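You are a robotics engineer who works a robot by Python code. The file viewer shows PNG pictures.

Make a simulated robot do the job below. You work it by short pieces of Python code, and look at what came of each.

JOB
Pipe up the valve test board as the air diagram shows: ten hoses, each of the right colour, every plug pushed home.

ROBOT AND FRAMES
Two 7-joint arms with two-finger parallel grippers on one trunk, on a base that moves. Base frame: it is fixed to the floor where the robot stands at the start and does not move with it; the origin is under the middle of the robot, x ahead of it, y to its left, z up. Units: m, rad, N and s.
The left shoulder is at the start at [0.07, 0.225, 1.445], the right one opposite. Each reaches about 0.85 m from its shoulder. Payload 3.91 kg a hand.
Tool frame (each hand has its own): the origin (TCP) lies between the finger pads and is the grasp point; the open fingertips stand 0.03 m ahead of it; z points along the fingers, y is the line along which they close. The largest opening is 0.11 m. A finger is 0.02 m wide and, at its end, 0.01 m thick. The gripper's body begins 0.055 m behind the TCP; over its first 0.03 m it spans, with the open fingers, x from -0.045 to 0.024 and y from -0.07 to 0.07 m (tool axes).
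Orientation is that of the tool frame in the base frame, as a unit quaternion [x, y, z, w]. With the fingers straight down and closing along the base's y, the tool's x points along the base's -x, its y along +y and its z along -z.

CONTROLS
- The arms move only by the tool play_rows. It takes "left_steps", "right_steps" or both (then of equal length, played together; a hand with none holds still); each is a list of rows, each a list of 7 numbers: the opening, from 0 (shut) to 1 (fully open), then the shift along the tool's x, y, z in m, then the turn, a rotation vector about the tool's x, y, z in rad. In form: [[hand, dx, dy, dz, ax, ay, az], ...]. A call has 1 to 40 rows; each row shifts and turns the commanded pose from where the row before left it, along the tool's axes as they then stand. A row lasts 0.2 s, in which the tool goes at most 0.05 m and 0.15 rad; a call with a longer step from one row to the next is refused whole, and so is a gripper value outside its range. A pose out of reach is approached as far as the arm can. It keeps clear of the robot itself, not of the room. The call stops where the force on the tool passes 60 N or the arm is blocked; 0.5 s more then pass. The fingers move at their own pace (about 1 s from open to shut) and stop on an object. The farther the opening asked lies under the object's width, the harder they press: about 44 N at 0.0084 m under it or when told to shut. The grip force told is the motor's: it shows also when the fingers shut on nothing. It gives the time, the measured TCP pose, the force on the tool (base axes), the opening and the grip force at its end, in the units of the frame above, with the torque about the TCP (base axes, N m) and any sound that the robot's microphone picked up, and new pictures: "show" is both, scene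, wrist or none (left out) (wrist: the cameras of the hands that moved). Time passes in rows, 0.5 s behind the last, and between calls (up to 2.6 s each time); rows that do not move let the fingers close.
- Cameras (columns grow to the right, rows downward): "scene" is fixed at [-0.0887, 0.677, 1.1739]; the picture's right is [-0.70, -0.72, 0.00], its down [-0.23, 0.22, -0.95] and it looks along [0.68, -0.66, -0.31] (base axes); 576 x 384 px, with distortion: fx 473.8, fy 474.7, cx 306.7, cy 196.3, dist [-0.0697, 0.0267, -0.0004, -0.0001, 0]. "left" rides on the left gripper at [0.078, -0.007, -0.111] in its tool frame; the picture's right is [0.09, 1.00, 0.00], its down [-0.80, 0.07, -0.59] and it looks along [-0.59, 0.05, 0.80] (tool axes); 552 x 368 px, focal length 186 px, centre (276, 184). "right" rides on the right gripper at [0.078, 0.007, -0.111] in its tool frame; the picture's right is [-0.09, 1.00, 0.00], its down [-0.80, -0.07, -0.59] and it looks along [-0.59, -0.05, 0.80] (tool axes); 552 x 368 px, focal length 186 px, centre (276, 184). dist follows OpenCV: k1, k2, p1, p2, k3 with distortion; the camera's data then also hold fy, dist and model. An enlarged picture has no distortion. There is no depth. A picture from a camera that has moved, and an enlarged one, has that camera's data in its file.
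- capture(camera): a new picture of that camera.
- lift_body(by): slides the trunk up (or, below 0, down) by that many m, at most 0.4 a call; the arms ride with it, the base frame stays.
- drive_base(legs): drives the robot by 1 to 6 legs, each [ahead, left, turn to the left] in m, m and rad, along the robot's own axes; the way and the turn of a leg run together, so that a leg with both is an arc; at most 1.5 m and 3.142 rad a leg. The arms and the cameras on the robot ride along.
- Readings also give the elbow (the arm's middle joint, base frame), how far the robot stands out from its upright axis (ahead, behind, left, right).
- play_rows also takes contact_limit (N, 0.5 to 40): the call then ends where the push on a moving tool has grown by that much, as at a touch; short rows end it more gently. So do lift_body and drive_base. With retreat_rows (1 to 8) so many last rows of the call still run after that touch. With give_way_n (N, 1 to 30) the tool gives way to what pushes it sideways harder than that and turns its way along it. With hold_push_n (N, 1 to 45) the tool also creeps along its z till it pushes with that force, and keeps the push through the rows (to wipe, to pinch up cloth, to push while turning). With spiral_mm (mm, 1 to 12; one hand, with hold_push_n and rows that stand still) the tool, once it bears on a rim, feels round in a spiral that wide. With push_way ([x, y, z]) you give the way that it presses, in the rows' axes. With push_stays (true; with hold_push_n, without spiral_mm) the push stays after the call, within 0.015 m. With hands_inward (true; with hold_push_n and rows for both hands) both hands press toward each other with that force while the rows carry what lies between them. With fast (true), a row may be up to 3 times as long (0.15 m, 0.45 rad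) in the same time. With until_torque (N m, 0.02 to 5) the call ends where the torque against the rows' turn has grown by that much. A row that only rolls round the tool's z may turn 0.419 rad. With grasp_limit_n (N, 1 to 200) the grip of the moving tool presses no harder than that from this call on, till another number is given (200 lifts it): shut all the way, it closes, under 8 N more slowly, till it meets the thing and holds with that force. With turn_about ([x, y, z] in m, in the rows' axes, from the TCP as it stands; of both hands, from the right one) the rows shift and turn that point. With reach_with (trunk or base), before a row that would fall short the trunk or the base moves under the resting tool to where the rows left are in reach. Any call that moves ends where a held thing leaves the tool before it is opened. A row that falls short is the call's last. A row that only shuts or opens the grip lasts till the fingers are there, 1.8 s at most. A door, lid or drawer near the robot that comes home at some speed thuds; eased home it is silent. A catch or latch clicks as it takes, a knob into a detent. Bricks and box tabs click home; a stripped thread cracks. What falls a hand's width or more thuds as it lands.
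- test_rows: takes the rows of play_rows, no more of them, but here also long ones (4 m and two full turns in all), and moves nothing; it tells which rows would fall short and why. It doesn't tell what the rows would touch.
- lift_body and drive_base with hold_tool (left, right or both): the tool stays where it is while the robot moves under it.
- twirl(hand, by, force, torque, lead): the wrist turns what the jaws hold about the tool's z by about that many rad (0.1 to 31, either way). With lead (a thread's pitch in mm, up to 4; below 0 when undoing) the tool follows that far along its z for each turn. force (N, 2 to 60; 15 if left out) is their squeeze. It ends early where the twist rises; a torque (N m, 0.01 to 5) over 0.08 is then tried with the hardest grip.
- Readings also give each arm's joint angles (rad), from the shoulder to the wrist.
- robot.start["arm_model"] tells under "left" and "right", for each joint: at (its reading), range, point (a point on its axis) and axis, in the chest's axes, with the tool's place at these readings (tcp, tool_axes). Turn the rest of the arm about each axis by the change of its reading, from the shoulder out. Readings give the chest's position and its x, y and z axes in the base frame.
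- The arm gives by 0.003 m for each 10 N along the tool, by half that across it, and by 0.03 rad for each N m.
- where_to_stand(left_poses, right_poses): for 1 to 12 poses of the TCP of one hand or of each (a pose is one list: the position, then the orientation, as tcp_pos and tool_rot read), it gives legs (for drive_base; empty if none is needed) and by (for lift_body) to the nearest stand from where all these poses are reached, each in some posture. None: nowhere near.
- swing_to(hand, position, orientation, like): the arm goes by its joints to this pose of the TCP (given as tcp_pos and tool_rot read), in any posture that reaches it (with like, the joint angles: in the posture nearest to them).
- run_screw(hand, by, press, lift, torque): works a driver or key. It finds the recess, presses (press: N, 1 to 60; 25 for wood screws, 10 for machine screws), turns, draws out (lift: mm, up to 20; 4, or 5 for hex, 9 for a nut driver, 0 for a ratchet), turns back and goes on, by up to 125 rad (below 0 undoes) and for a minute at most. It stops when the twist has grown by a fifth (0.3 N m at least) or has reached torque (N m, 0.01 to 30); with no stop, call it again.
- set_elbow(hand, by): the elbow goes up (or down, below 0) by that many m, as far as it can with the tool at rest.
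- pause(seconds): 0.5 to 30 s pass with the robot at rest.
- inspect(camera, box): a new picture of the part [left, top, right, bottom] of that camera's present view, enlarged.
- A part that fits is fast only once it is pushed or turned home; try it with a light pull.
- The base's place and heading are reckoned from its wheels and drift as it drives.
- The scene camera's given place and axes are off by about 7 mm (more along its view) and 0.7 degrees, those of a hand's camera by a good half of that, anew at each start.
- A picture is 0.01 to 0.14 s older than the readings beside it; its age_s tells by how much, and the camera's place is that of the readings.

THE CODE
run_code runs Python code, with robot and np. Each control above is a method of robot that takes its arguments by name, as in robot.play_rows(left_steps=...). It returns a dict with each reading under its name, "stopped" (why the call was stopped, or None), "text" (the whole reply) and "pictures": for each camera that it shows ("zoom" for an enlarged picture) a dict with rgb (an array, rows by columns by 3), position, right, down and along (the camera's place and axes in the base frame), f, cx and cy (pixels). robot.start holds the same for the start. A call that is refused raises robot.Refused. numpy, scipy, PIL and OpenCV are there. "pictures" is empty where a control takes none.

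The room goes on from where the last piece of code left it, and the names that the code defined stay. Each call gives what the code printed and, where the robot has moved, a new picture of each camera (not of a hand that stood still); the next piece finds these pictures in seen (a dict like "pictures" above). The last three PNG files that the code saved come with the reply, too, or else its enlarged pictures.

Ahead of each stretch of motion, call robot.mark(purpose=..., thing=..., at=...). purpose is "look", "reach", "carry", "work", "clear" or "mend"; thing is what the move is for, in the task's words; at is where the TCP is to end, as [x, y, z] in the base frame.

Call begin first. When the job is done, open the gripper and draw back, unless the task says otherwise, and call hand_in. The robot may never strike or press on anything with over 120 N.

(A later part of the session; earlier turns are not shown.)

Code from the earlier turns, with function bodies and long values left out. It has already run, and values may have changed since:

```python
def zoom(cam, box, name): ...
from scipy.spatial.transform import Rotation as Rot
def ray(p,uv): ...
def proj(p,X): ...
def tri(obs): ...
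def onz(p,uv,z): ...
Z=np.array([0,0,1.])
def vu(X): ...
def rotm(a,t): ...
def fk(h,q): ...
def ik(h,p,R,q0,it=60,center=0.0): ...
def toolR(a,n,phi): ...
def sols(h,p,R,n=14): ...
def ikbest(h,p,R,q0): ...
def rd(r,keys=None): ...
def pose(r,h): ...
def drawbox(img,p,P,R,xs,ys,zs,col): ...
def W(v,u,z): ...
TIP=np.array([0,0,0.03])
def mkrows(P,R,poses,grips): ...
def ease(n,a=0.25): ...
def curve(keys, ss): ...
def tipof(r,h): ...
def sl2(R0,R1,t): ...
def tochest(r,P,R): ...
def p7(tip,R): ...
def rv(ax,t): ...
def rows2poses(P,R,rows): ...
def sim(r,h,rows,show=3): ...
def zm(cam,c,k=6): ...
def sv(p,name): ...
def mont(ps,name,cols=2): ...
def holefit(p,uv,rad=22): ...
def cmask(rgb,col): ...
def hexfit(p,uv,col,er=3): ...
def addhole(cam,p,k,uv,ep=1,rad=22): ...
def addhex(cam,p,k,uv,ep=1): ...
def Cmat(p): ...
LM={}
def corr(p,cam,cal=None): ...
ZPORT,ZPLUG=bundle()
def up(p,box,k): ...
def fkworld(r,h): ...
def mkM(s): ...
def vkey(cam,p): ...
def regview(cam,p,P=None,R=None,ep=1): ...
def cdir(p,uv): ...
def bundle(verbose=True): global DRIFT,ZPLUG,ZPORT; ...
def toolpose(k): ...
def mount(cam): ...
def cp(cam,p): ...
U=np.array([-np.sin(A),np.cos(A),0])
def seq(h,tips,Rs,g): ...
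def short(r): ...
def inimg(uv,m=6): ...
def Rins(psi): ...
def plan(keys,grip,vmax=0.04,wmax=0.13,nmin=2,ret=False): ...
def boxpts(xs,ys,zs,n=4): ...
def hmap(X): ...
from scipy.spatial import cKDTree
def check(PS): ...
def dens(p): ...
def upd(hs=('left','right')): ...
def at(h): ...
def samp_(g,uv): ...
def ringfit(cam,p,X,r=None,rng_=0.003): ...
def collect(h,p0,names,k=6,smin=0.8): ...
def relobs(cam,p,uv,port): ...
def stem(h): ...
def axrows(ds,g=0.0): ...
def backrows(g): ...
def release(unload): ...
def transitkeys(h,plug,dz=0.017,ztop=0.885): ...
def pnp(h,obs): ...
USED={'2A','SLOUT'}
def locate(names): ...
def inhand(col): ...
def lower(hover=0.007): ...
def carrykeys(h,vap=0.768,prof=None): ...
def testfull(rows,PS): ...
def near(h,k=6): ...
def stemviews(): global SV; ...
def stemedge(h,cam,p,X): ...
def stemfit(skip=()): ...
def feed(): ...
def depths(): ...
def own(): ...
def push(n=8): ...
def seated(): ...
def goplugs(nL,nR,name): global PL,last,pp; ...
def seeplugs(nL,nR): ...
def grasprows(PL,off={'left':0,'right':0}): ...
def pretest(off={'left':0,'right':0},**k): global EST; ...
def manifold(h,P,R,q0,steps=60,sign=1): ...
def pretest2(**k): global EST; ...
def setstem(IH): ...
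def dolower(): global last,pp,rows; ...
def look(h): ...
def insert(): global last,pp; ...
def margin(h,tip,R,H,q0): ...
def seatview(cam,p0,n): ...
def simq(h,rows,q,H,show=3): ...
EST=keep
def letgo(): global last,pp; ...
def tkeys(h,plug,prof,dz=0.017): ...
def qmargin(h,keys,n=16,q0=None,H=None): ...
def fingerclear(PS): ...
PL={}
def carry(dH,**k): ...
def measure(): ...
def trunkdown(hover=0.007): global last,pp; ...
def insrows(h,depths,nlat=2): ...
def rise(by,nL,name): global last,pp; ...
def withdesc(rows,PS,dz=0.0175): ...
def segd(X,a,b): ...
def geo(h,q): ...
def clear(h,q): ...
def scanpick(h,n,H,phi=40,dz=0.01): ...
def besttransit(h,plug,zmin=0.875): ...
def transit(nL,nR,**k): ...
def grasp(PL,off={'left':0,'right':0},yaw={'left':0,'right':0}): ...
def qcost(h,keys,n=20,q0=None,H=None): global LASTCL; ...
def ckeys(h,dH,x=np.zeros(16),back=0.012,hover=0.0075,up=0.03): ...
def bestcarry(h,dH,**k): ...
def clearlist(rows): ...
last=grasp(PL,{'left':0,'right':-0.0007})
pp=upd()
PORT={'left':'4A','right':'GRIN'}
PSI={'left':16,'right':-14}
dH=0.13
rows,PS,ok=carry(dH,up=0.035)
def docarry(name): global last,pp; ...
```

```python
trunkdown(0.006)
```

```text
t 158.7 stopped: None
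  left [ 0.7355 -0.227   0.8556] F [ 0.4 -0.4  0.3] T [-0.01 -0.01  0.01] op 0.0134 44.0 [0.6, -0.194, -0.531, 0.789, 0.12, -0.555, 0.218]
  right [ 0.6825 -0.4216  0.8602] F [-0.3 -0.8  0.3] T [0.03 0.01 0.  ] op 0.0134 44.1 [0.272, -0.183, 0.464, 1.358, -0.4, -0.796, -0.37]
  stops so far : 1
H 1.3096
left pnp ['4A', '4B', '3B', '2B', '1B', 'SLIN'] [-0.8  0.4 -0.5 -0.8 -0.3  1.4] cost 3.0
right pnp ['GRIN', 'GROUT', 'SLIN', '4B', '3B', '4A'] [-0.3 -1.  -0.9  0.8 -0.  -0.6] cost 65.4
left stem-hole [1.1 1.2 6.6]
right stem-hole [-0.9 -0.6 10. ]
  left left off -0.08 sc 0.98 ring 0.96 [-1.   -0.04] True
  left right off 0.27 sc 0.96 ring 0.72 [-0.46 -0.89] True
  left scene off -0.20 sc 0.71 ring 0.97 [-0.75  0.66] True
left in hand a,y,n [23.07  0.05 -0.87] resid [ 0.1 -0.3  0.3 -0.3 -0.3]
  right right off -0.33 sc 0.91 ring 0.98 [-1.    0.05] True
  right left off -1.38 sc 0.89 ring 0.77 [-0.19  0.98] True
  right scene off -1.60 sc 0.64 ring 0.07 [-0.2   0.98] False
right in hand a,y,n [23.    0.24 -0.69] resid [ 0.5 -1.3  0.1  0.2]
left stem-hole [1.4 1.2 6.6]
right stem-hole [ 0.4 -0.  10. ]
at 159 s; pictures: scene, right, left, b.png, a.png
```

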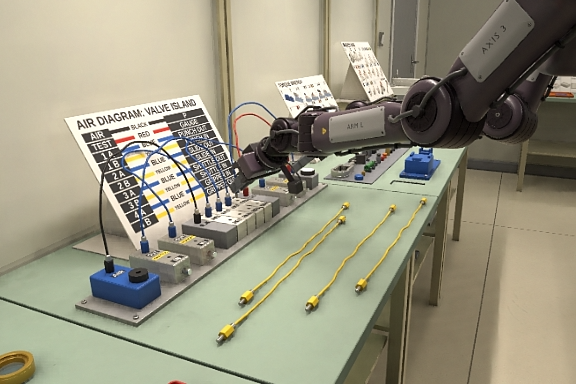

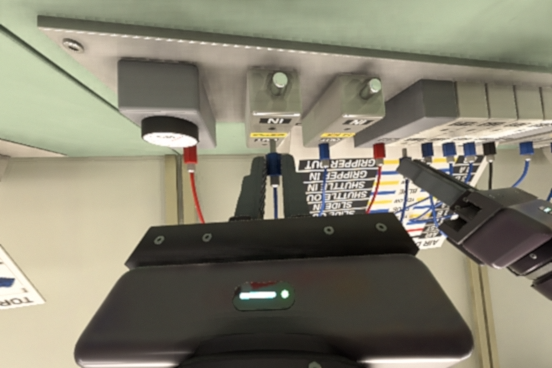

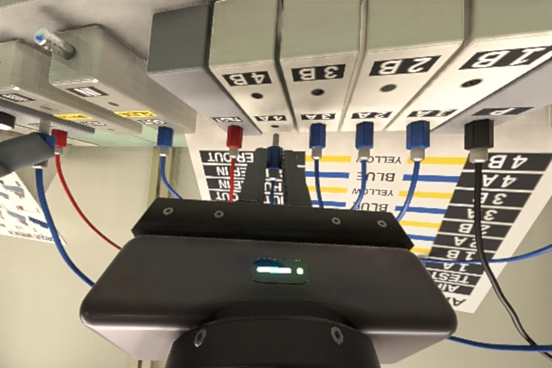

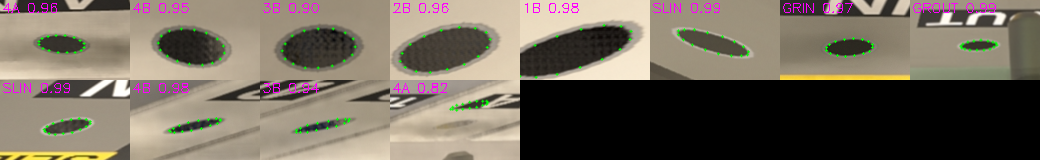

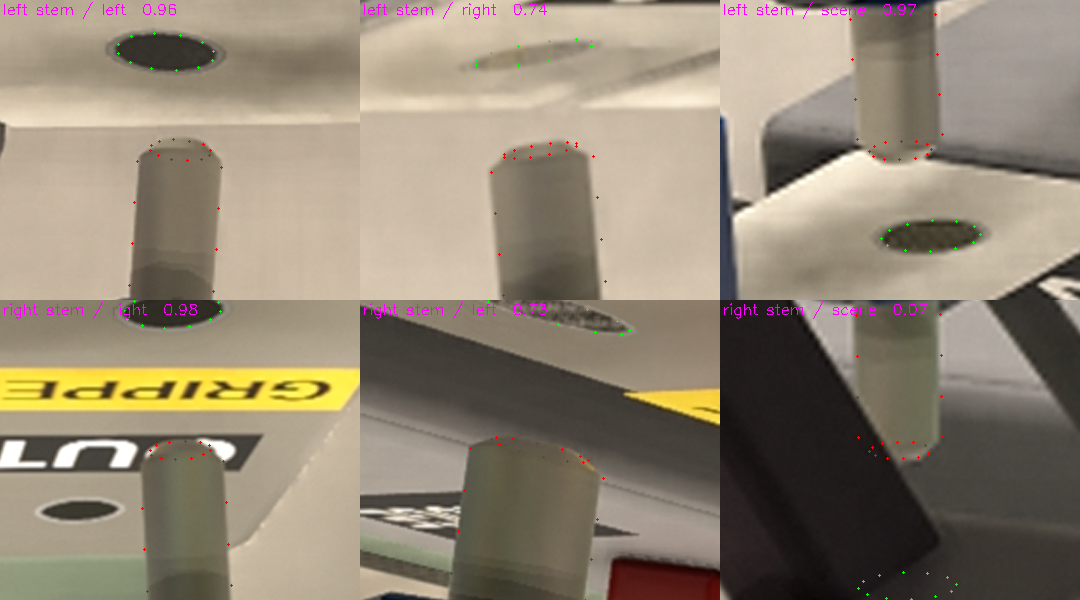

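```python
insert()
```

```text
t 160.9 stopped: None
  left [ 0.7331 -0.2293  0.846 ] F [-0.2  0.9  1.7] T [ 0.   -0.05  0.01] op 0.0134 44.0 [0.611, -0.206, -0.532, 0.735, 0.127, -0.517, 0.223]
  right [ 0.6822 -0.4223  0.8465] F [-0.   0.5  2.4] T [ 0.02 -0.05  0.02] op 0.0134 44.0 [0.281, -0.169, 0.473, 1.304, -0.408, -0.763, -0.375]
  stops so far : 1
stem-hole {'left': array([ 0.6, -0.7, -2.9]), 'right': array([ 1.2,  0. , -3.2])}
t 162.7 stopped: None
  left [ 0.7342 -0.2285  0.8358] F [-1.4  2.6 15.2] T [-0.01 -0.18  0.08] op 0.0134 43.8 [0.649, -0.229, -0.527, 0.618, 0.129, -0.431, 0.236]
  right [ 0.6809 -0.4217  0.836 ] F [-4.5 -1.1 18.8] T [ 0.05 -0.25  0.05] op 0.0134 43.7 [0.291, -0.154, 0.473, 1.239, -0.405, -0.703, -0.391]
  heard : snap, snap
  stops so far : 1
stem-hole {'left': array([  1.7,  -0.3, -12.8]), 'right': array([  0.3,   0.9, -13.7])}
at 163 s; pictures: scene, right, left, a.png
```

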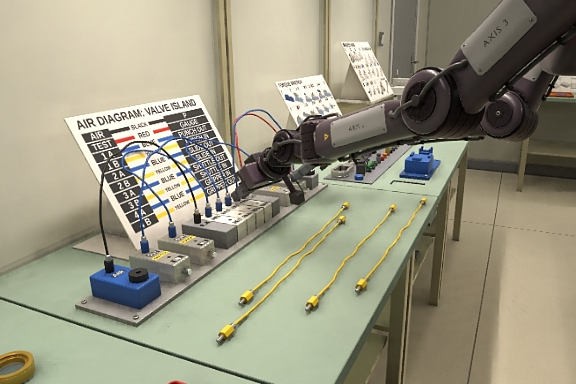

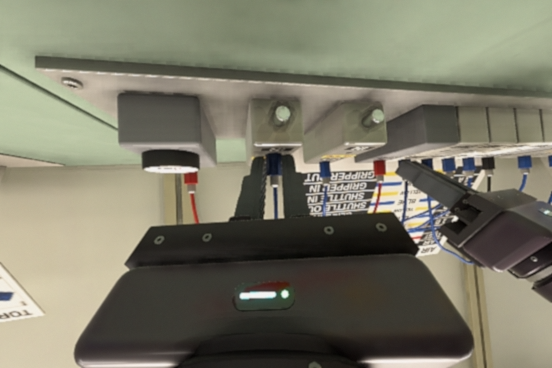

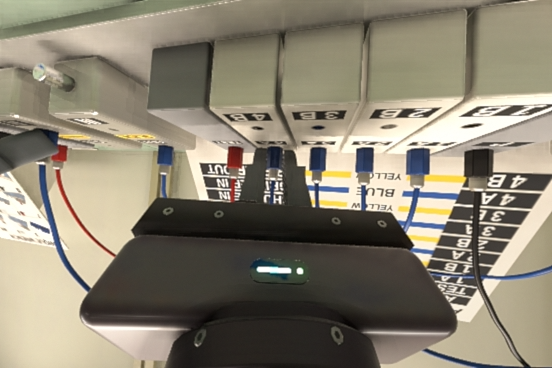

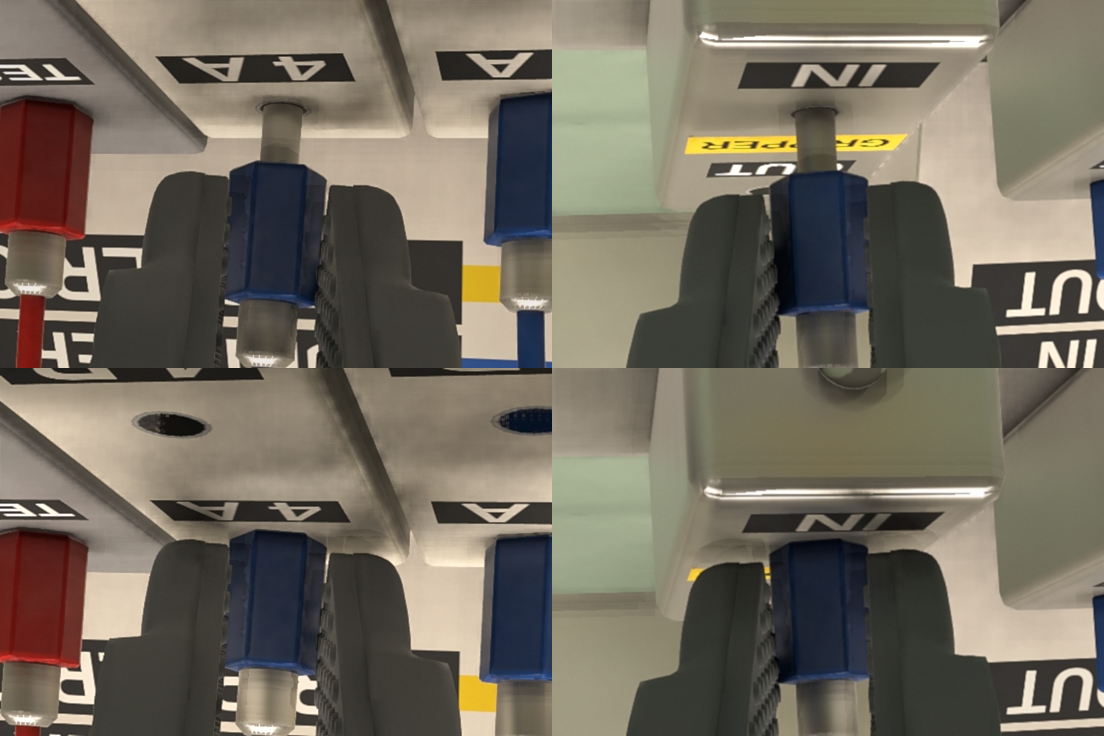

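```python
def letgo():
    global last,pp
    un={h:[-(0.0122 if last[h+'_wrist_force'][2]>13 else 0.009)/3]*3 for h in PSI}
    last=release(un);short(last);pp=upd();USED.update(PORT.values())
    locate({h:near(h,4) for h in PSI})
    mont([seatview(h,pp[h],PORT[h]) for h in PSI],'c.png');sv(zm('scene',(235,165),2.2),'a.png')
letgo()
```

```text
t 165.2 stopped: None
  left [ 0.7088 -0.2222  0.8618] F [-0.3  0.1  0.2] T [-0.01  0.03 -0.01] op 0.0207 0.0 [0.49, -0.148, -0.55, 0.983, 0.148, -0.632, 0.192]
  right [ 0.6586 -0.4275  0.8609] F [-0.5  0.7 -0.5] T [ 0.01 -0.01  0.01] op 0.0205 0.0 [0.202, -0.161, 0.456, 1.44, -0.485, -0.806, -0.278]
  stops so far : 1
left pnp ['4B', '3B', '2B', '1B'] [-0.7 -0.  -0.2  0.1  0.2 -0. ] cost 0.7
right pnp ['SLIN', '4B', '3B'] [-0.1 -0.3  0.6  0.2  0.   0.6] cost 1.1
at 165 s; pictures: scene, right, left, b.png, c.png, a.png
```

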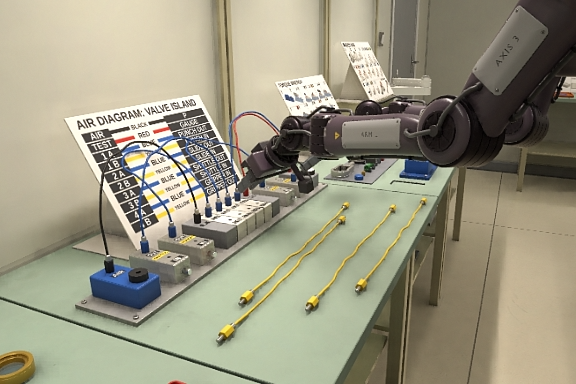

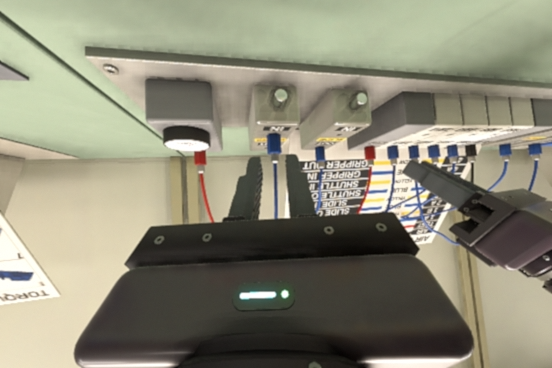

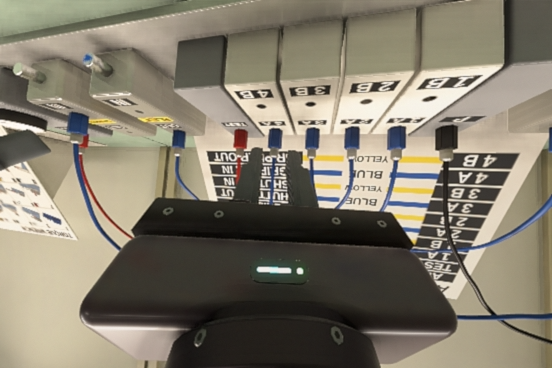

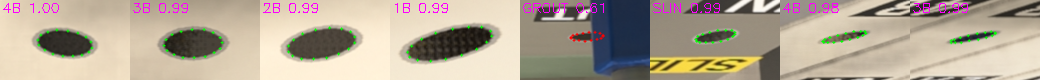

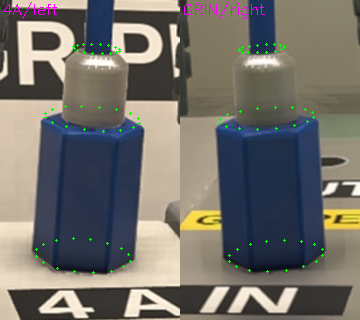

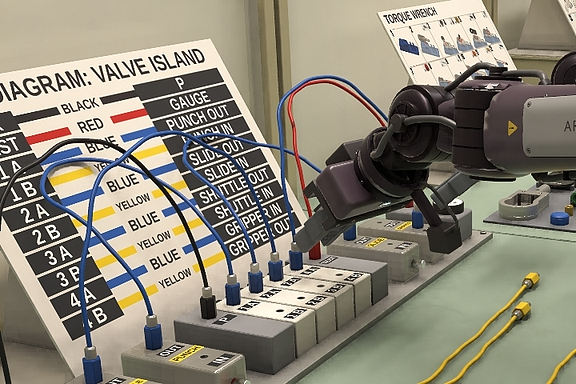

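```python
print(' | '.join('%.2f: '%H+scanpick('left','y1L',H) for H in(1.31,1.34,1.37)));print(' | '.join('%.2f: '%H+scanpick('right','y1R',H) for H in(1.31,1.34,1.37)))
print(' | '.join('%.2f: '%H+scanpick('left','y2L',H) for H in(1.31,1.34,1.37)));print(' | '.join('%.2f: '%H+scanpick('right','y2R',H) for H in(1.31,1.34,1.37)))
rise(0.055,'y1L','first yellow')
rows,PS,ok=transit('y1L','y1R',zmin=0.895);clearlist(rows)
```

```text
1.31: 57/0.25 70/0.25 92/0.25 115/0.25 | 1.34: 68/0.40 75/0.34 95/0.33 118/0.34 | 1.37: 79/0.55 81/0.45 98/0.42 121/0.44
1.31: 55/0.22 67/0.22 89/0.22 112/0.22 | 1.34: 66/0.37 72/0.32 92/0.31 115/0.32 | 1.37: 78/0.52 79/0.43 96/0.40 119/0.43
1.31: 63/0.32 76/0.32 100/0.32 124/0.32 | 1.34: 73/0.47 80/0.41 102/0.40 126/0.40 | 1.37: 83/0.60 85/0.50 104/0.48 129/0.49
1.31: 49/0.13 60/0.15 81/0.15 102/0.15 | 1.34: 60/0.29 66/0.25 84/0.24 106/0.25 | 1.37: 72/0.45 73/0.37 89/0.35 110/0.37
t 166.5 stopped: None
  left [ 0.7099 -0.2223  0.9169] F [ 0.8 -0.1  0.4] T [-0.05  0.01  0.01] op 0.0207 0.0 [0.487, -0.147, -0.55, 0.99, 0.148, -0.634, 0.192]
  right [ 0.6583 -0.4276  0.9165] F [-0.1  0.   0.2] T [0.04 0.03 0.01] op 0.0205 0.1 [0.197, -0.155, 0.45, 1.443, -0.487, -0.805, -0.271]
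  stops so far : 1
H 1.3642
left cost 0.32->0.21 margin 0.28 [0.078 0.179] [ 0.57  0.23 -0.83  0.92 -0.46 -1.61 -0.53] [-0.5 -0.5  0.3 -0.2 -0.3 -0.2  0.4 -0.6  0.3 -0.1  0.4  0.4 -0.2 -0.3]
right cost 0.25->0.23 margin 0.27 [0.077 0.193] [ 0.58  0.16 -0.87  0.88 -0.39 -1.64 -0.56] [-0.4  0.5  0.3 -0.5 -0.3 -0.1  0.1 -0.2 -0.  -0.1 -0.1  0.   0.3  0.3]
20
left body clear mm [129, 144, 150, 162, 169, 171, 169, 167, 163, 156, 142, 128, 115, 103, 91, 80, 71, 67, 64, 62]
right body clear mm [139, 144, 151, 159, 169, 169, 167, 166, 162, 157, 146, 134, 121, 110, 96, 82, 71, 67, 64, 62]
hands apart mm [125, 125, 127, 130, 135, 142, 139, 130, 124, 121, 120, 118, 113, 103, 88, 72, 56, 56, 56, 56]
left finger clear mm [82, 82, 80, 77, 73, 77, 81, 80, 96, 87, 74, 62, 50, 41, 35, 29, 25, 20, 18, 16]
right finger clear mm [82, 82, 83, 92, 116, 111, 106, 101, 94, 86, 75, 64, 53, 44, 37, 30, 25, 20, 18, 16]
every row is in reach
left cam [135, 131, 126, 119, 111, 104, 97, 91, 85, 81, 79, 78, 78, 77, 77, 77, 78, 78, 79, 79] elbow min 173
right cam [125, 123, 120, 115, 111, 106, 102, 97, 93, 89, 86, 84, 81, 80, 78, 77, 77, 78, 79, 79] elbow min 188
at 166 s; pictures: scene, right, left
```

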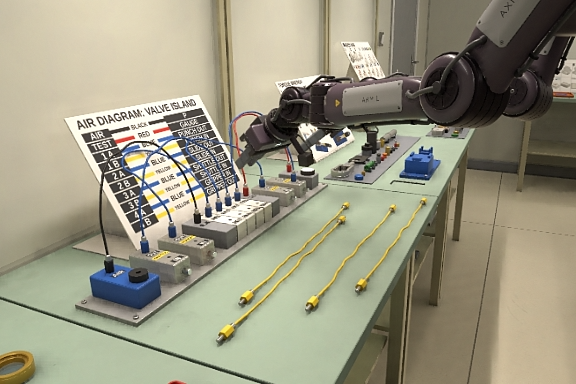

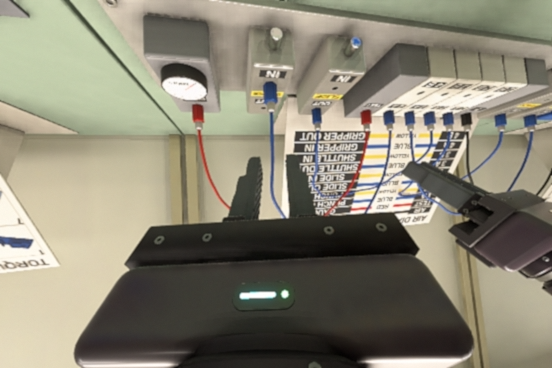

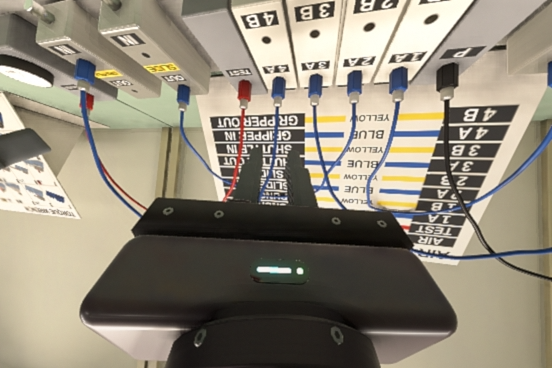

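```python
ARCH=[('TEST','GAUGE'),('AIR','P'),('SHOUT','3A'),('4A','GRIN')]
def archpts():
    out=[]
    for a,b in ARCH:
        A_,B_=LM[a],LM[b];d=np.linalg.norm(A_-B_);Hh=0.205-(d-0.2)*0.35-0.03;t=np.linspace(0,np.pi,80)
        out.append((A_+B_)/2+np.cos(t)[:,None]*(A_-B_)/2+(0.03+Hh*np.sin(t)**0.85)[:,None]*Z)
        for c in(A_,B_): out.append(c+np.linspace(0,0.03,6)[:,None]*Z)
    return np.vstack(out)
BOXES=[((-.024,.024),(-.06,.06),(-.105,-.055)),((-.045,-.024),(-.035,.035),(-.105,-.06)),((.065,.105),(-.022,.022),(-.14,-.10)),((-.05,.05),(-.05,.05),(-.24,-.105)),((-.01,.01),(-.025,.025),(-.055,.03))]
def archdist(P,R,X):
    Y=(X-P)@R;return min(np.linalg.norm(np.maximum(0,np.maximum(np.array(b)[:,0]-Y,Y-np.array(b)[:,1])),axis=1).min() for b in BOXES)
def archclear(PS):
    X=archpts()
    for h,ps in PS.items(): print(h,'arch clear mm',[int(1000*archdist(P,R,X)) for P,R in ps])
archclear(PS)
PICKPORTS={'left':['SHIN','PUIN'],'right':['GROUT','SLIN']}
X=archpts()
if ok and min(archdist(P,R,X) for h in PS for P,R in PS[h])>0.008: goplugs('y1L','y1R','first yellow')
```

```text
left arch clear mm [22, 24, 28, 37, 51, 69, 85, 91, 98, 107, 112, 123, 133, 140, 146, 147, 146, 146, 146, 146]
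right arch clear mm [22, 26, 32, 38, 45, 51, 58, 65, 74, 75, 78, 84, 93, 98, 101, 107, 111, 111, 111, 111]
t 171.6 stopped: None
  left [0.5293 0.0841 0.8042] F [ 0.1 -0.4 -0.1] T [-0.03  0.    0.05] op 0.0207 0.0 [0.565, 0.232, -0.831, 0.925, -0.464, -1.606, -0.525]
  right [ 0.5279 -0.3953  0.8049] F [0.1 0.6 0.5] T [0.01 0.02 0.02] op 0.0205 0.1 [0.583, 0.155, -0.864, 0.878, -0.405, -1.635, -0.546]
  stops so far : 1
left pnp ['SHIN', 'PUIN'] [ 0.2 -0.4  0.4 -0.9 -0.6  0.6] cost 5.5
right pnp ['GROUT', 'SLIN'] [-0.1  0.2 -0.1 -0.  -0.   0.2] cost 0.1
left y1L plug [0.5293 0.0829 0.7878] vs map [-0.7 -0.9  0.1] from tip [ -0.3  -0.3 -17.3]
right y1R plug [ 0.5295 -0.3971  0.7878] vs map [ 0.6 -1.   0. ] from tip [  0.9  -2.3 -17.3]
at 172 s; pictures: scene, right, left, b.png, a.png
```

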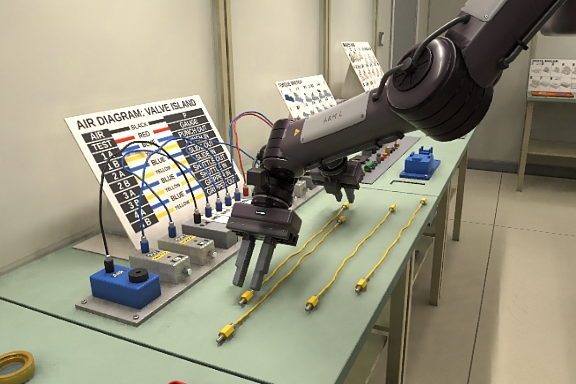

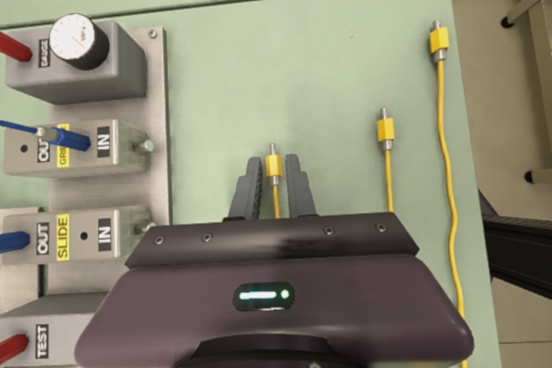

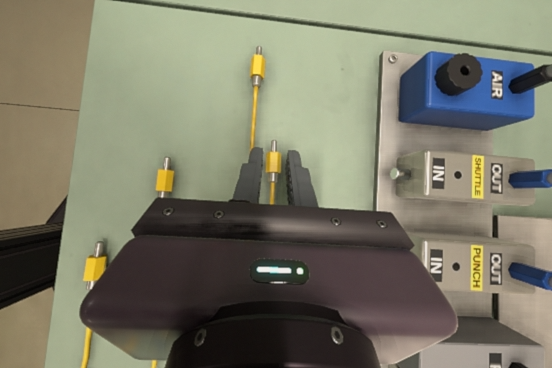

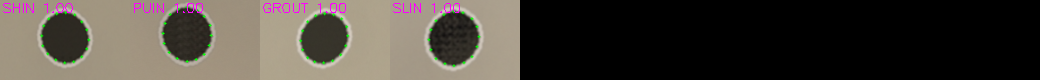

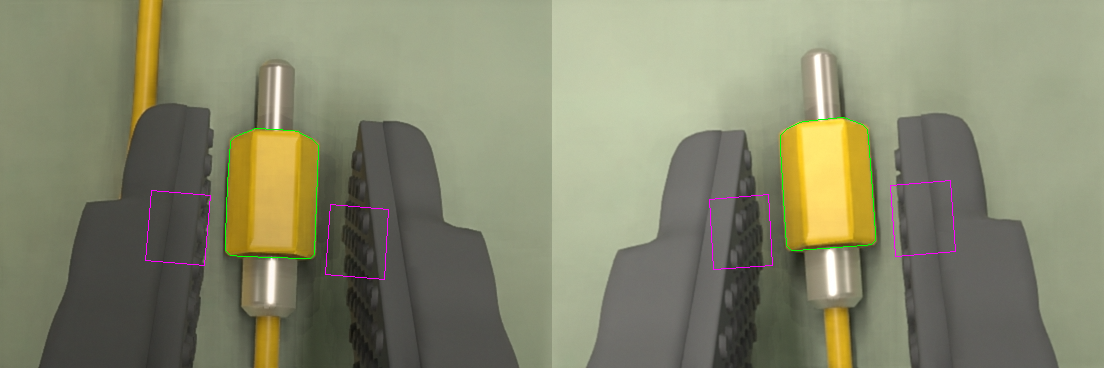

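```python
last=grasp(PL,{'left':0.0012,'right':0});short(last);pp=upd();locate(PICKPORTS);IH=inhand('y')
PORT={'left':'4B','right':'GROUT'};PSI={'left':18,'right':-35}
BULGE={'left':0,'right':-0.04}
def ckeys(h,dH,x=np.zeros(16),back=0.008,hover=0.0075,up=0.035,fv2=0.2,fv3=0.58,z3=0.965):
    P,R=EST[h];a=at(h);b=vu(LM[PORT[h]]);R1=Rins(PSI[h]);Rt=rv(U,np.radians(6))@R1;ze=b[2]+0.0227+hover+dH;ks=[]
    for i,(s,fv,fu,z,fr) in enumerate([(0.13,max(0,0.03+0.02*x[13]),0.07,a[2]+up,0.07+0.02*x[14]),(0.42,fv2+0.04*x[0],0.42+0.04*x[1],0.912+0.004*x[15],0.48),(0.70,fv3+0.03*x[2],0.8+0.04*x[3],z3,0.92),(0.88,1,0.97,max(ze+0.006,z3-0.005),1)]):
        Rk=sl2(R,Rt,max(0,fr))
        if i in(1,2): Rk=Rot.from_rotvec(x[1+3*i:4+3*i]*0.07).as_matrix()@Rk
        if i==0: Rk=Rot.from_rotvec(x[10:13]*0.03).as_matrix()@Rk
        ks.append((s,W(a[0]+(b[0]+back-a[0])*fv,a[1]+(b[1]-a[1])*fu+BULGE[h]*[0,0.3,1,0.2][i],z),Rk))
    return ks+[(1,W(b[0],b[1],ze),R1)]
dH=0.075;rows,PS,ok=carry(dH);clearlist(rows);archclear(PS)
print('descent');archclear({h:[(PS[h][-1][0]-Z*d,PS[h][-1][1]) for d in np.linspace(0,dH+0.02,10)] for h in PS})
```

```text
t 173.4 stopped: None
  left [0.5301 0.0827 0.7866] F [-0.1 -0.8  1.3] T [ 0.03 -0.   -0.02] op 0.0132 44.0 [0.595, 0.199, -0.89, 0.82, -0.433, -1.545, -0.527]
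  right [ 0.5291 -0.3976  0.7865] F [ 0.3 -0.2  0.1] T [-0.03 -0.03  0.01] op 0.0132 43.9 [0.604, 0.136, -0.909, 0.792, -0.38, -1.562, -0.545]
  stops so far : 1
left pnp ['SHIN', 'PUIN'] [-0.1 -0.3  0.7 -0.7 -0.7  0.5] cost 4.0
right pnp ['SLIN'] [ 0.6  0.1  0.9  0.2 -0.3 -0.1] cost 1.6
left hex centre in hand a,y [ 1.48 -0.25] n by height 0.33
right hex centre in hand a,y [-0.89 -0.25] n by height 0.42
left cost 0.87->0.44 margin 0.25 [0.076 0.17 ] [ 0.39 -0.13 -0.55  1.16  0.17 -0.71  0.12] [ 1.   0.2  0.2  0.3 -0.1 -1.7 -0.8 -0.1  0.3 -0.  -0.3 -0.6 -0.6  0.7  0.3 -0.4]
right cost 0.55->0.48 margin 0.18 [0.078 0.173] [ 0.7  -0.16  0.91  0.93 -0.5  -1.07 -0.93] [ 0.7 -0.1  0.6 -0.2 -0.1  0.5  0.2 -0.9  0.4 -0.1 -0.   0.1  0.1  0.   0.3 -0. ]
24
left body clear mm [48, 54, 63, 75, 91, 114, 134, 153, 172, 186, 195, 206, 217, 227, 229, 221, 215, 205, 189, 183, 177, 166, 157, 152]
right body clear mm [49, 55, 64, 76, 92, 116, 140, 161, 182, 200, 211, 221, 212, 215, 208, 204, 189, 168, 161, 154, 145, 136, 129, 125]
hands apart mm [57, 59, 63, 66, 74, 97, 121, 145, 170, 197, 220, 228, 232, 222, 216, 212, 196, 172, 155, 149, 145, 141, 138, 136]
span [478, 475, 471, 465, 457, 444, 429, 411, 393, 375, 359, 342, 325, 310, 297, 286, 267, 240, 219, 212, 207, 203, 201, 199]
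every row is in reach
left cam [82, 81, 80, 78, 76, 76, 75, 75, 77, 79, 81, 82, 85, 89, 95, 102, 107, 113, 118, 121, 125, 128, 130, 132] elbow min 169
right cam [82, 81, 80, 79, 78, 78, 79, 80, 82, 84, 87, 89, 92, 95, 98, 102, 106, 112, 117, 119, 122, 124, 126, 126] elbow min 174
left arch clear mm [147, 147, 146, 146, 142, 138, 136, 133, 130, 130, 129, 130, 128, 116, 104, 91, 70, 51, 40, 38, 39, 40, 42, 43]
right arch clear mm [109, 108, 106, 102, 97, 90, 84, 74, 65, 63, 70, 65, 59, 57, 53, 46, 26, 3, 0, 0, 0, 5, 11, 11]
descent
left arch clear mm [43, 43, 43, 43, 42, 42, 41, 41, 41, 41]
right arch clear mm [11, 10, 8, 8, 6, 6, 5, 5, 4, 2]
at 173 s; pictures: scene, right, left, b.png, a.png
```

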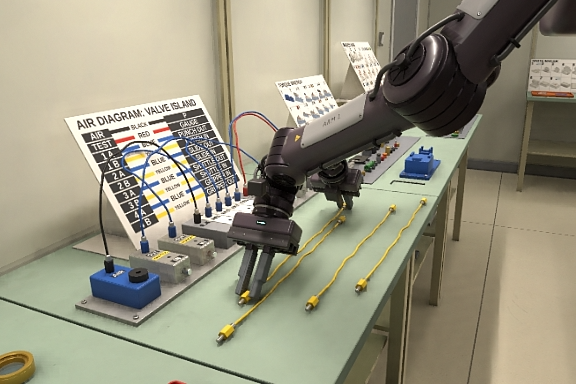

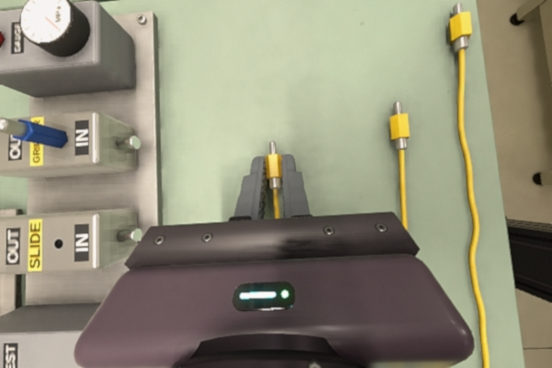

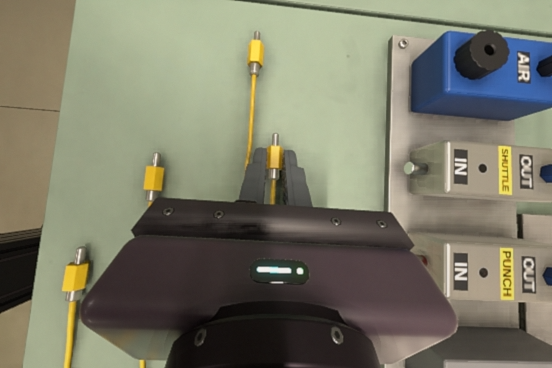

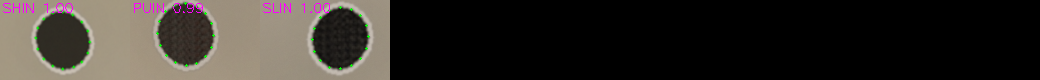

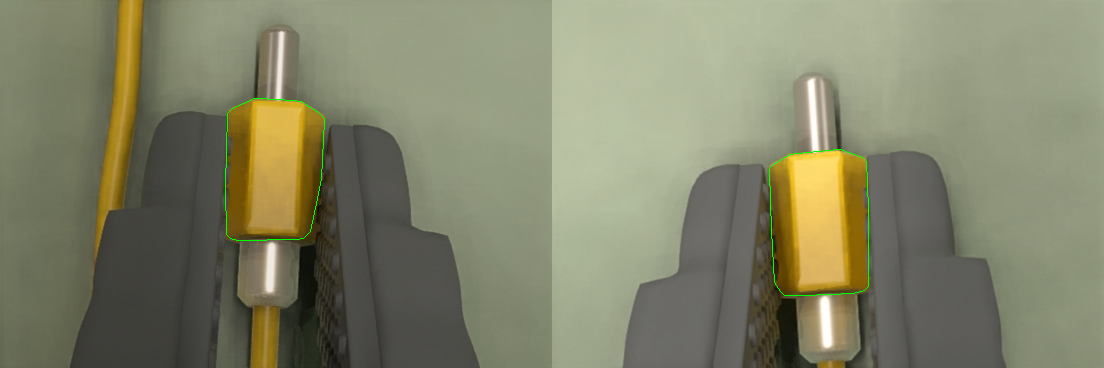

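```python
X=archpts();xr=np.array([0.7,-0.1,0.6,-0.2,-0.1,0.5,0.2,-0.9,0.4,-0.1,0,0.1,0.1,0,0.3,0])
for psi in(-30,-35,-42):
  PSI['right']=psi
  for bl in(0,-0.012,-0.025):
    for back in(0.0,0.006):
        BULGE['right']=bl;P,R=EST['right'];ps=curve([(0,P+R@TIP,R)]+ckeys('right',dH,xr,back=back),np.linspace(0.6,1,14))
        print(psi,bl,back,[int(1000*archdist(P,R,X)) for P,R in ps],[int(1000*archdist(ps[-1][0]-Z*d,ps[-1][1],X)) for d in np.linspace(0,dH+0.02,6)])
```

```text
-30 0 0.0 [46, 41, 36, 30, 21, 8, 0, 3, 6, 2, 5, 8, 11, 9] [9, 6, 3, 2, 1, 0]
-30 0 0.006 [43, 38, 33, 27, 18, 4, 0, 7, 2, 0, 1, 4, 11, 9] [9, 6, 3, 2, 1, 0]
-30 -0.012 0.0 [49, 46, 42, 36, 27, 13, 1, 7, 5, 3, 4, 8, 12, 9] [9, 6, 3, 2, 1, 0]
-30 -0.012 0.006 [47, 44, 39, 33, 24, 10, 2, 9, 0, 0, 0, 4, 10, 9] [9, 6, 3, 2, 1, 0]
-30 -0.025 0.0 [54, 51, 48, 42, 34, 20, 10, 11, 3, 0, 3, 7, 12, 9] [9, 6, 3, 2, 1, 0]
-30 -0.025 0.006 [52, 49, 45, 40, 31, 17, 11, 7, 0, 0, 0, 3, 9, 9] [9, 6, 3, 2, 1, 0]
-35 0 0.0 [44, 39, 34, 29, 20, 8, 0, 3, 4, 0, 3, 6, 10, 11] [11, 9, 7, 6, 5, 2]
-35 0 0.006 [42, 36, 32, 26, 17, 5, 0, 8, 0, 0, 0, 2, 8, 11] [11, 9, 7, 6, 5, 2]
-35 -0.012 0.0 [48, 44, 41, 36, 27, 15, 1, 7, 3, 1, 1, 5, 10, 11] [11, 9, 7, 6, 5, 2]
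-35 -0.012 0.006 [46, 42, 38, 33, 24, 11, 2, 7, 0, 0, 0, 2, 7, 11] [11, 9, 7, 6, 5, 2]
-35 -0.025 0.0 [52, 50, 47, 43, 36, 22, 10, 10, 1, 0, 0, 4, 9, 11] [11, 9, 7, 6, 5, 2]
-35 -0.025 0.006 [50, 48, 45, 40, 33, 19, 11, 5, 0, 0, 0, 0, 6, 11] [11, 9, 7, 6, 5, 2]
-42 0 0.0 [43, 37, 31, 27, 20, 9, 0, 5, 1, 0, 0, 3, 6, 11] [11, 13, 11, 5, 1, 0]
-42 0 0.006 [40, 34, 29, 24, 17, 6, 0, 6, 0, 0, 0, 0, 4, 11] [11, 13, 11, 5, 1, 0]
-42 -0.012 0.0 [46, 42, 39, 35, 28, 16, 3, 8, 1, 0, 0, 2, 6, 11] [11, 13, 11, 5, 1, 0]
-42 -0.012 0.006 [44, 40, 36, 32, 25, 13, 3, 5, 0, 0, 0, 0, 3, 11] [11, 13, 11, 5, 1, 0]
-42 -0.025 0.0 [50, 48, 46, 43, 37, 25, 12, 8, 0, 0, 0, 1, 5, 11] [11, 13, 11, 5, 1, 0]
-42 -0.025 0.006 [48, 46, 44, 41, 34, 21, 12, 4, 0, 0, 0, 0, 2, 11] [11, 13, 11, 5, 1, 0]
at 173 s; pictures: none, as the robot has not moved
```

```python
PSI['right']=-34;BULGE['right']=-0.022
rows,PS,ok=carry(dH,back=0.0,z3=0.958);clearlist(rows);archclear(PS)
if ok: docarry('yellow')
```

```text
left cost 0.89->0.44 margin 0.25 [0.076 0.171] [ 0.38 -0.14 -0.54  1.16  0.17 -0.71  0.11] [ 1.   0.5  0.4  0.3 -0.1 -1.7 -0.9 -0.1  0.1 -0.4 -0.4 -0.5 -0.6  0.3  0.5 -0.7]
right cost 0.65->0.46 margin 0.17 [0.078 0.168] [ 0.69 -0.16  0.89  0.94 -0.51 -1.06 -0.9 ] [ 0.6 -0.1  0.5  0.1 -0.2  0.4 -0.  -1.3  0.4 -0.1  0.2  0.4  0.1 -0.  -0.1 -0.1]
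24
left body clear mm [48, 55, 64, 76, 92, 114, 134, 153, 171, 184, 193, 203, 212, 220, 222, 212, 207, 200, 193, 184, 173, 163, 156, 152]
right body clear mm [49, 55, 64, 76, 92, 115, 140, 161, 181, 198, 210, 218, 226, 216, 212, 199, 178, 161, 154, 148, 140, 133, 128, 125]
hands apart mm [57, 60, 63, 67, 74, 96, 118, 140, 162, 186, 208, 213, 217, 206, 197, 192, 179, 162, 150, 144, 140, 137, 136, 135]
span [478, 476, 472, 466, 457, 443, 426, 407, 387, 367, 349, 331, 312, 295, 280, 268, 251, 231, 215, 208, 204, 201, 200, 199]
every row is in reach
left cam [82, 81, 80, 78, 76, 75, 75, 75, 76, 79, 81, 83, 86, 91, 97, 104, 109, 114, 118, 122, 126, 128, 131, 132] elbow min 170
right cam [82, 81, 80, 79, 78, 78, 78, 79, 81, 83, 86, 88, 91, 94, 97, 101, 106, 111, 116, 118, 121, 124, 125, 126] elbow min 167
left arch clear mm [147, 147, 147, 147, 143, 140, 138, 135, 133, 132, 132, 132, 130, 119, 107, 94, 75, 57, 48, 44, 43, 43, 43, 43]
right arch clear mm [109, 108, 106, 102, 97, 91, 85, 77, 68, 66, 71, 67, 58, 51, 46, 37, 16, 8, 3, 4, 8, 11, 12, 11]
t 179.3 stopped: None
  left [ 0.6816 -0.2281  0.9297] F [-0.1  0.4 -0.3] T [0.01 0.01 0.01] op 0.0132 44.0 [0.394, -0.11, -0.574, 1.169, 0.154, -0.714, 0.161]
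  right [ 0.7327 -0.4213  0.9339] F [ 0.   0.1 -0.8] T [-0.02 -0.01  0.  ] op 0.0132 44.7 [0.674, -0.161, 0.869, 0.956, -0.538, -1.045, -0.855]
  stops so far : 1
at 179 s; pictures: scene, right, left, a.png
```

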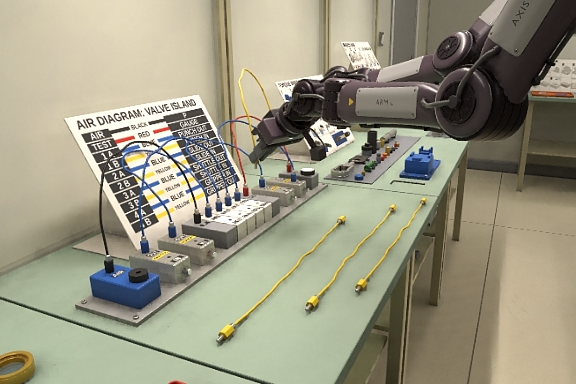

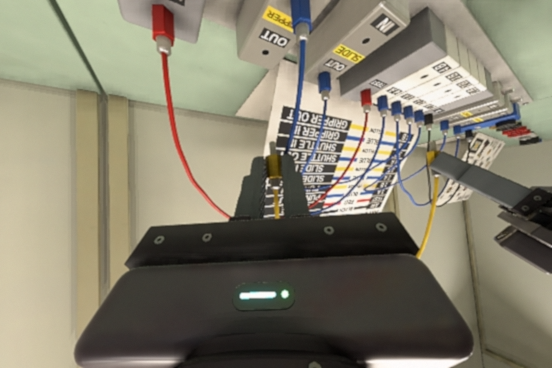

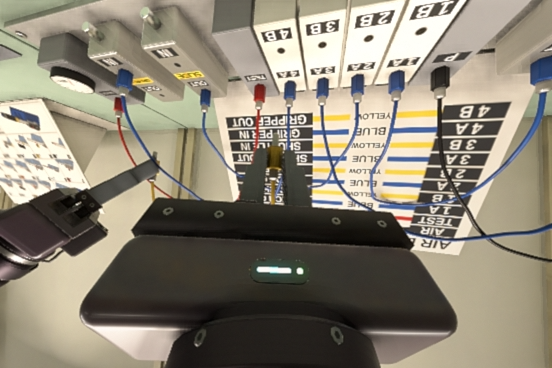

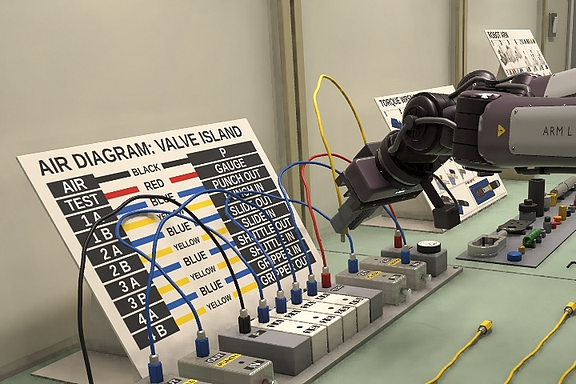

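```python
m1=zm('right',(295,120),2);m2=zm('left',(150,145),2.5);m3=zm('scene',(275,145),4)
mont([m1,m2,m3],'a.png')
```

```text
at 179 s; pictures: a.png
```

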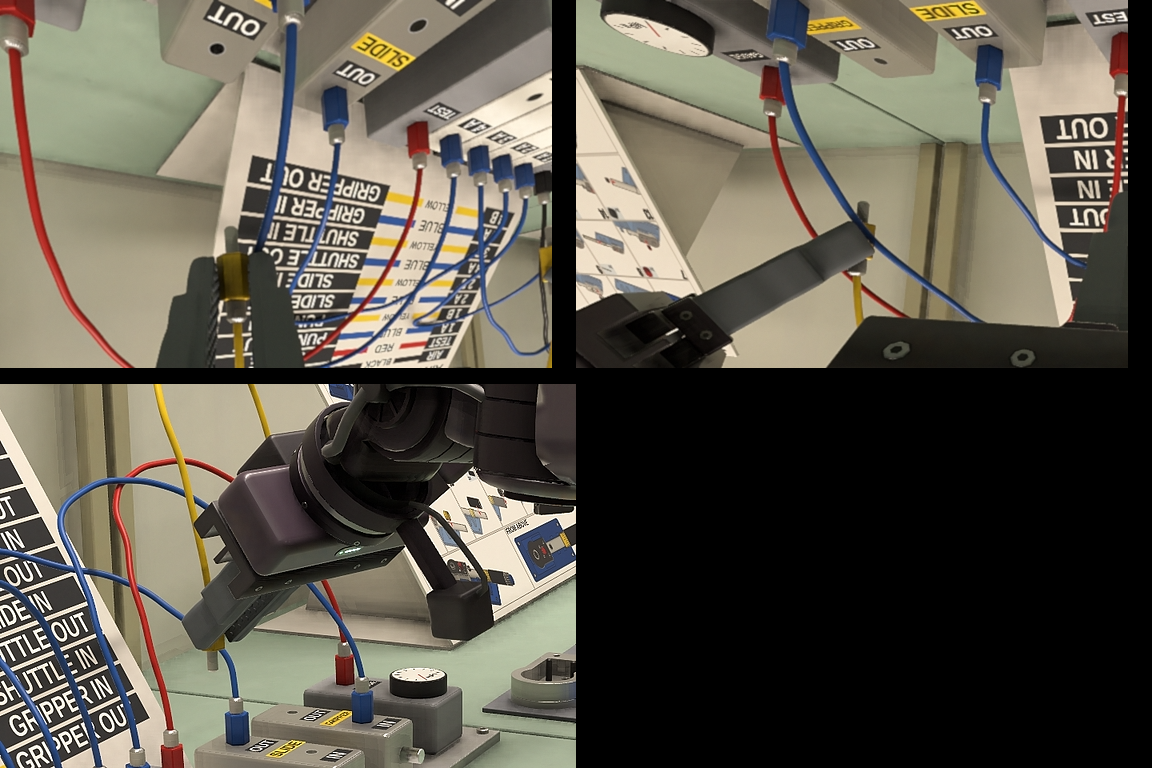

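```python
pR=[(292,28),(290,70),(286,120),(280,165),(271,210),(259,250)]
pL=[(784,60),(789,95),(804,140),(828,182),(858,222),(890,258),(930,289),(978,320)];pL=[(a-576,b) for a,b in pL]
cR,cL,cS=cp('right',m1),cp('left',m2),cp('scene',m3);TL=cKDTree(dens(pL));BL=[]
for uv in pR:
    o,d=ray(cR,uv);Xs=o+np.arange(0.08,0.3,0.0003)[:,None]*d;e=TL.query(proj(cL,Xs))[0];i=e.argmin();BL.append(Xs[i]);print(vu(Xs[i]),e[i].round(1),proj(cS,Xs[i])[0].round())
pS=[(210,507),(185,490),(150,481),(115,480),(85,490),(64,515),(66,545),(90,590),(110,660),(128,725)];pS=[(a,b-384) for a,b in pS]
pR2=[(320,365),(350,352),(385,330),(415,295),(440,250),(452,200)]
TS=cKDTree(dens(pS))
for uv in pR2:
    o,d=ray(cR,uv);Xs=o+np.arange(0.1,0.4,0.0003)[:,None]*d;e=TS.query(proj(cS,Xs))[0];i=e.argmin();print('far',vu(Xs[i]),e[i].round(1))
P,R=EST['right'];B=np.array(BL);print('in tool',(B-P)@R)
print([round(1000*archdist(P-Z*d,R,dens(B*1000)/1000),1) for d in np.linspace(0,0.095,10)])
```

```text
[ 0.683  -0.4209  0.8572] 0.4 [360. 290.]
[ 0.6861 -0.4204  0.87  ] 0.3 [355. 270.]
[ 0.6916 -0.4193  0.8847] 0.4 [346. 248.]
[ 0.6991 -0.4174  0.8977] 0.5 [334. 228.]
[ 0.7097 -0.4151  0.9113] 0.4 [317. 207.]
[ 0.723  -0.4129  0.9244] 0.2 [297. 186.]
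far [ 0.7609 -0.3477  0.9817] 0.2
far [ 0.8032 -0.2752  0.9801] 0.4
far [ 0.7876 -0.2506  0.9644] 0.2
far [ 0.7655 -0.2406  0.939 ] 0.5
far [ 0.7493 -0.2293  0.9071] 0.4
far [ 0.7384 -0.2266  0.8722] 0.4
in tool [[0.0849 0.0278 0.0469]
 [0.0733 0.0264 0.041 ]
 [0.0587 0.0243 0.0354]
 [0.044  0.0217 0.0327]
 [0.0271 0.0177 0.0317]
 [0.0092 0.012  0.0327]]
[np.float64(2.6), np.float64(0.0), np.float64(0.0), np.float64(0.0), np.float64(0.0), np.float64(0.0), np.float64(0.0), np.float64(0.0), np.float64(0.0), np.float64(0.0)]
at 179 s; pictures: none, as the robot has not moved
```

```python
P,R=EST['right']
last=robot.play_rows(right_steps=mkrows(P,R,[(P-U*d,R) for d in(0.006,0.014,0.018)],[0]*3));pp=upd()
m1=zm('right',(295,120),2);m2=zm('left',(150,145),2.5)
last=robot.lift_body(by=-float(min(at(h)[2] for h in PSI)-(ZPORT+0.0227+0.007)),contact_limit=5);short(last);pp=upd()
setstem(IH);locate({h:near(h) for h in PSI});stemviews();stemfit();stemviews()
mont([m1,m2,zm('right',(295,140),2),zm('left',(110,160),2.5)],'c.png')
```

```text
t 185.7 stopped: None
  left [ 0.6817 -0.2274  0.8554] F [ 0.1 -0.   0.3] T [0.   0.01 0.03] op 0.0132 43.7 [0.396, -0.108, -0.578, 1.164, 0.152, -0.709, 0.168]
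  right [ 0.733  -0.4399  0.8586] F [-0.  -0.1 -0.9] T [-0.03  0.01  0.  ] op 0.0132 43.5 [0.688, -0.106, 0.881, 0.904, -0.576, -1.037, -0.838]
  stops so far : 1
left pnp ['4B', '3B', '2B', '1B', 'SLIN', 'GROUT'] [-0.7  0.2 -0.  -1.  -0.4  1.5] cost 2.7
right pnp ['GROUT', 'SLIN', '4B', '3B', '2B', '1B'] [-0.3 -0.1 -0.9  0.5  0.3 -0.8] cost 2.6
left stem-hole [-0.8  1.5  6.7]
right stem-hole [ -1.  -17.7  10.4]
  left left off 0.35 sc 0.89 ring 0.97 [-1.   -0.04] True
  left right off 0.42 sc 0.97 ring 0.95 [ 0.02 -1.  ] True
  left scene off -0.08 sc 0.61 ring 0.96 [-0.74  0.67] True
left in hand a,y,n [23.38 -0.31 -0.9 ] resid [-0.6 -0.4 -0.2  0.   0.1]
  right right off 0.12 sc 0.84 ring 0.95 [-1.    0.05] True
  right left off -0.08 sc 0.71 ring 0.87 [-0.1  1. ] True
  right scene off 0.57 sc 0.06 ring 0.37 [0.12 0.99] False
right in hand a,y,n [21.01 -0.12 -0.47] resid [-0.2 -0.1 -0.1  0. ]
left stem-hole [-0.5  1.1  6.7]
right stem-hole [ -0.9 -17.8  10.4]
at 186 s; pictures: scene, right, left, b.png, a.png, c.png
```

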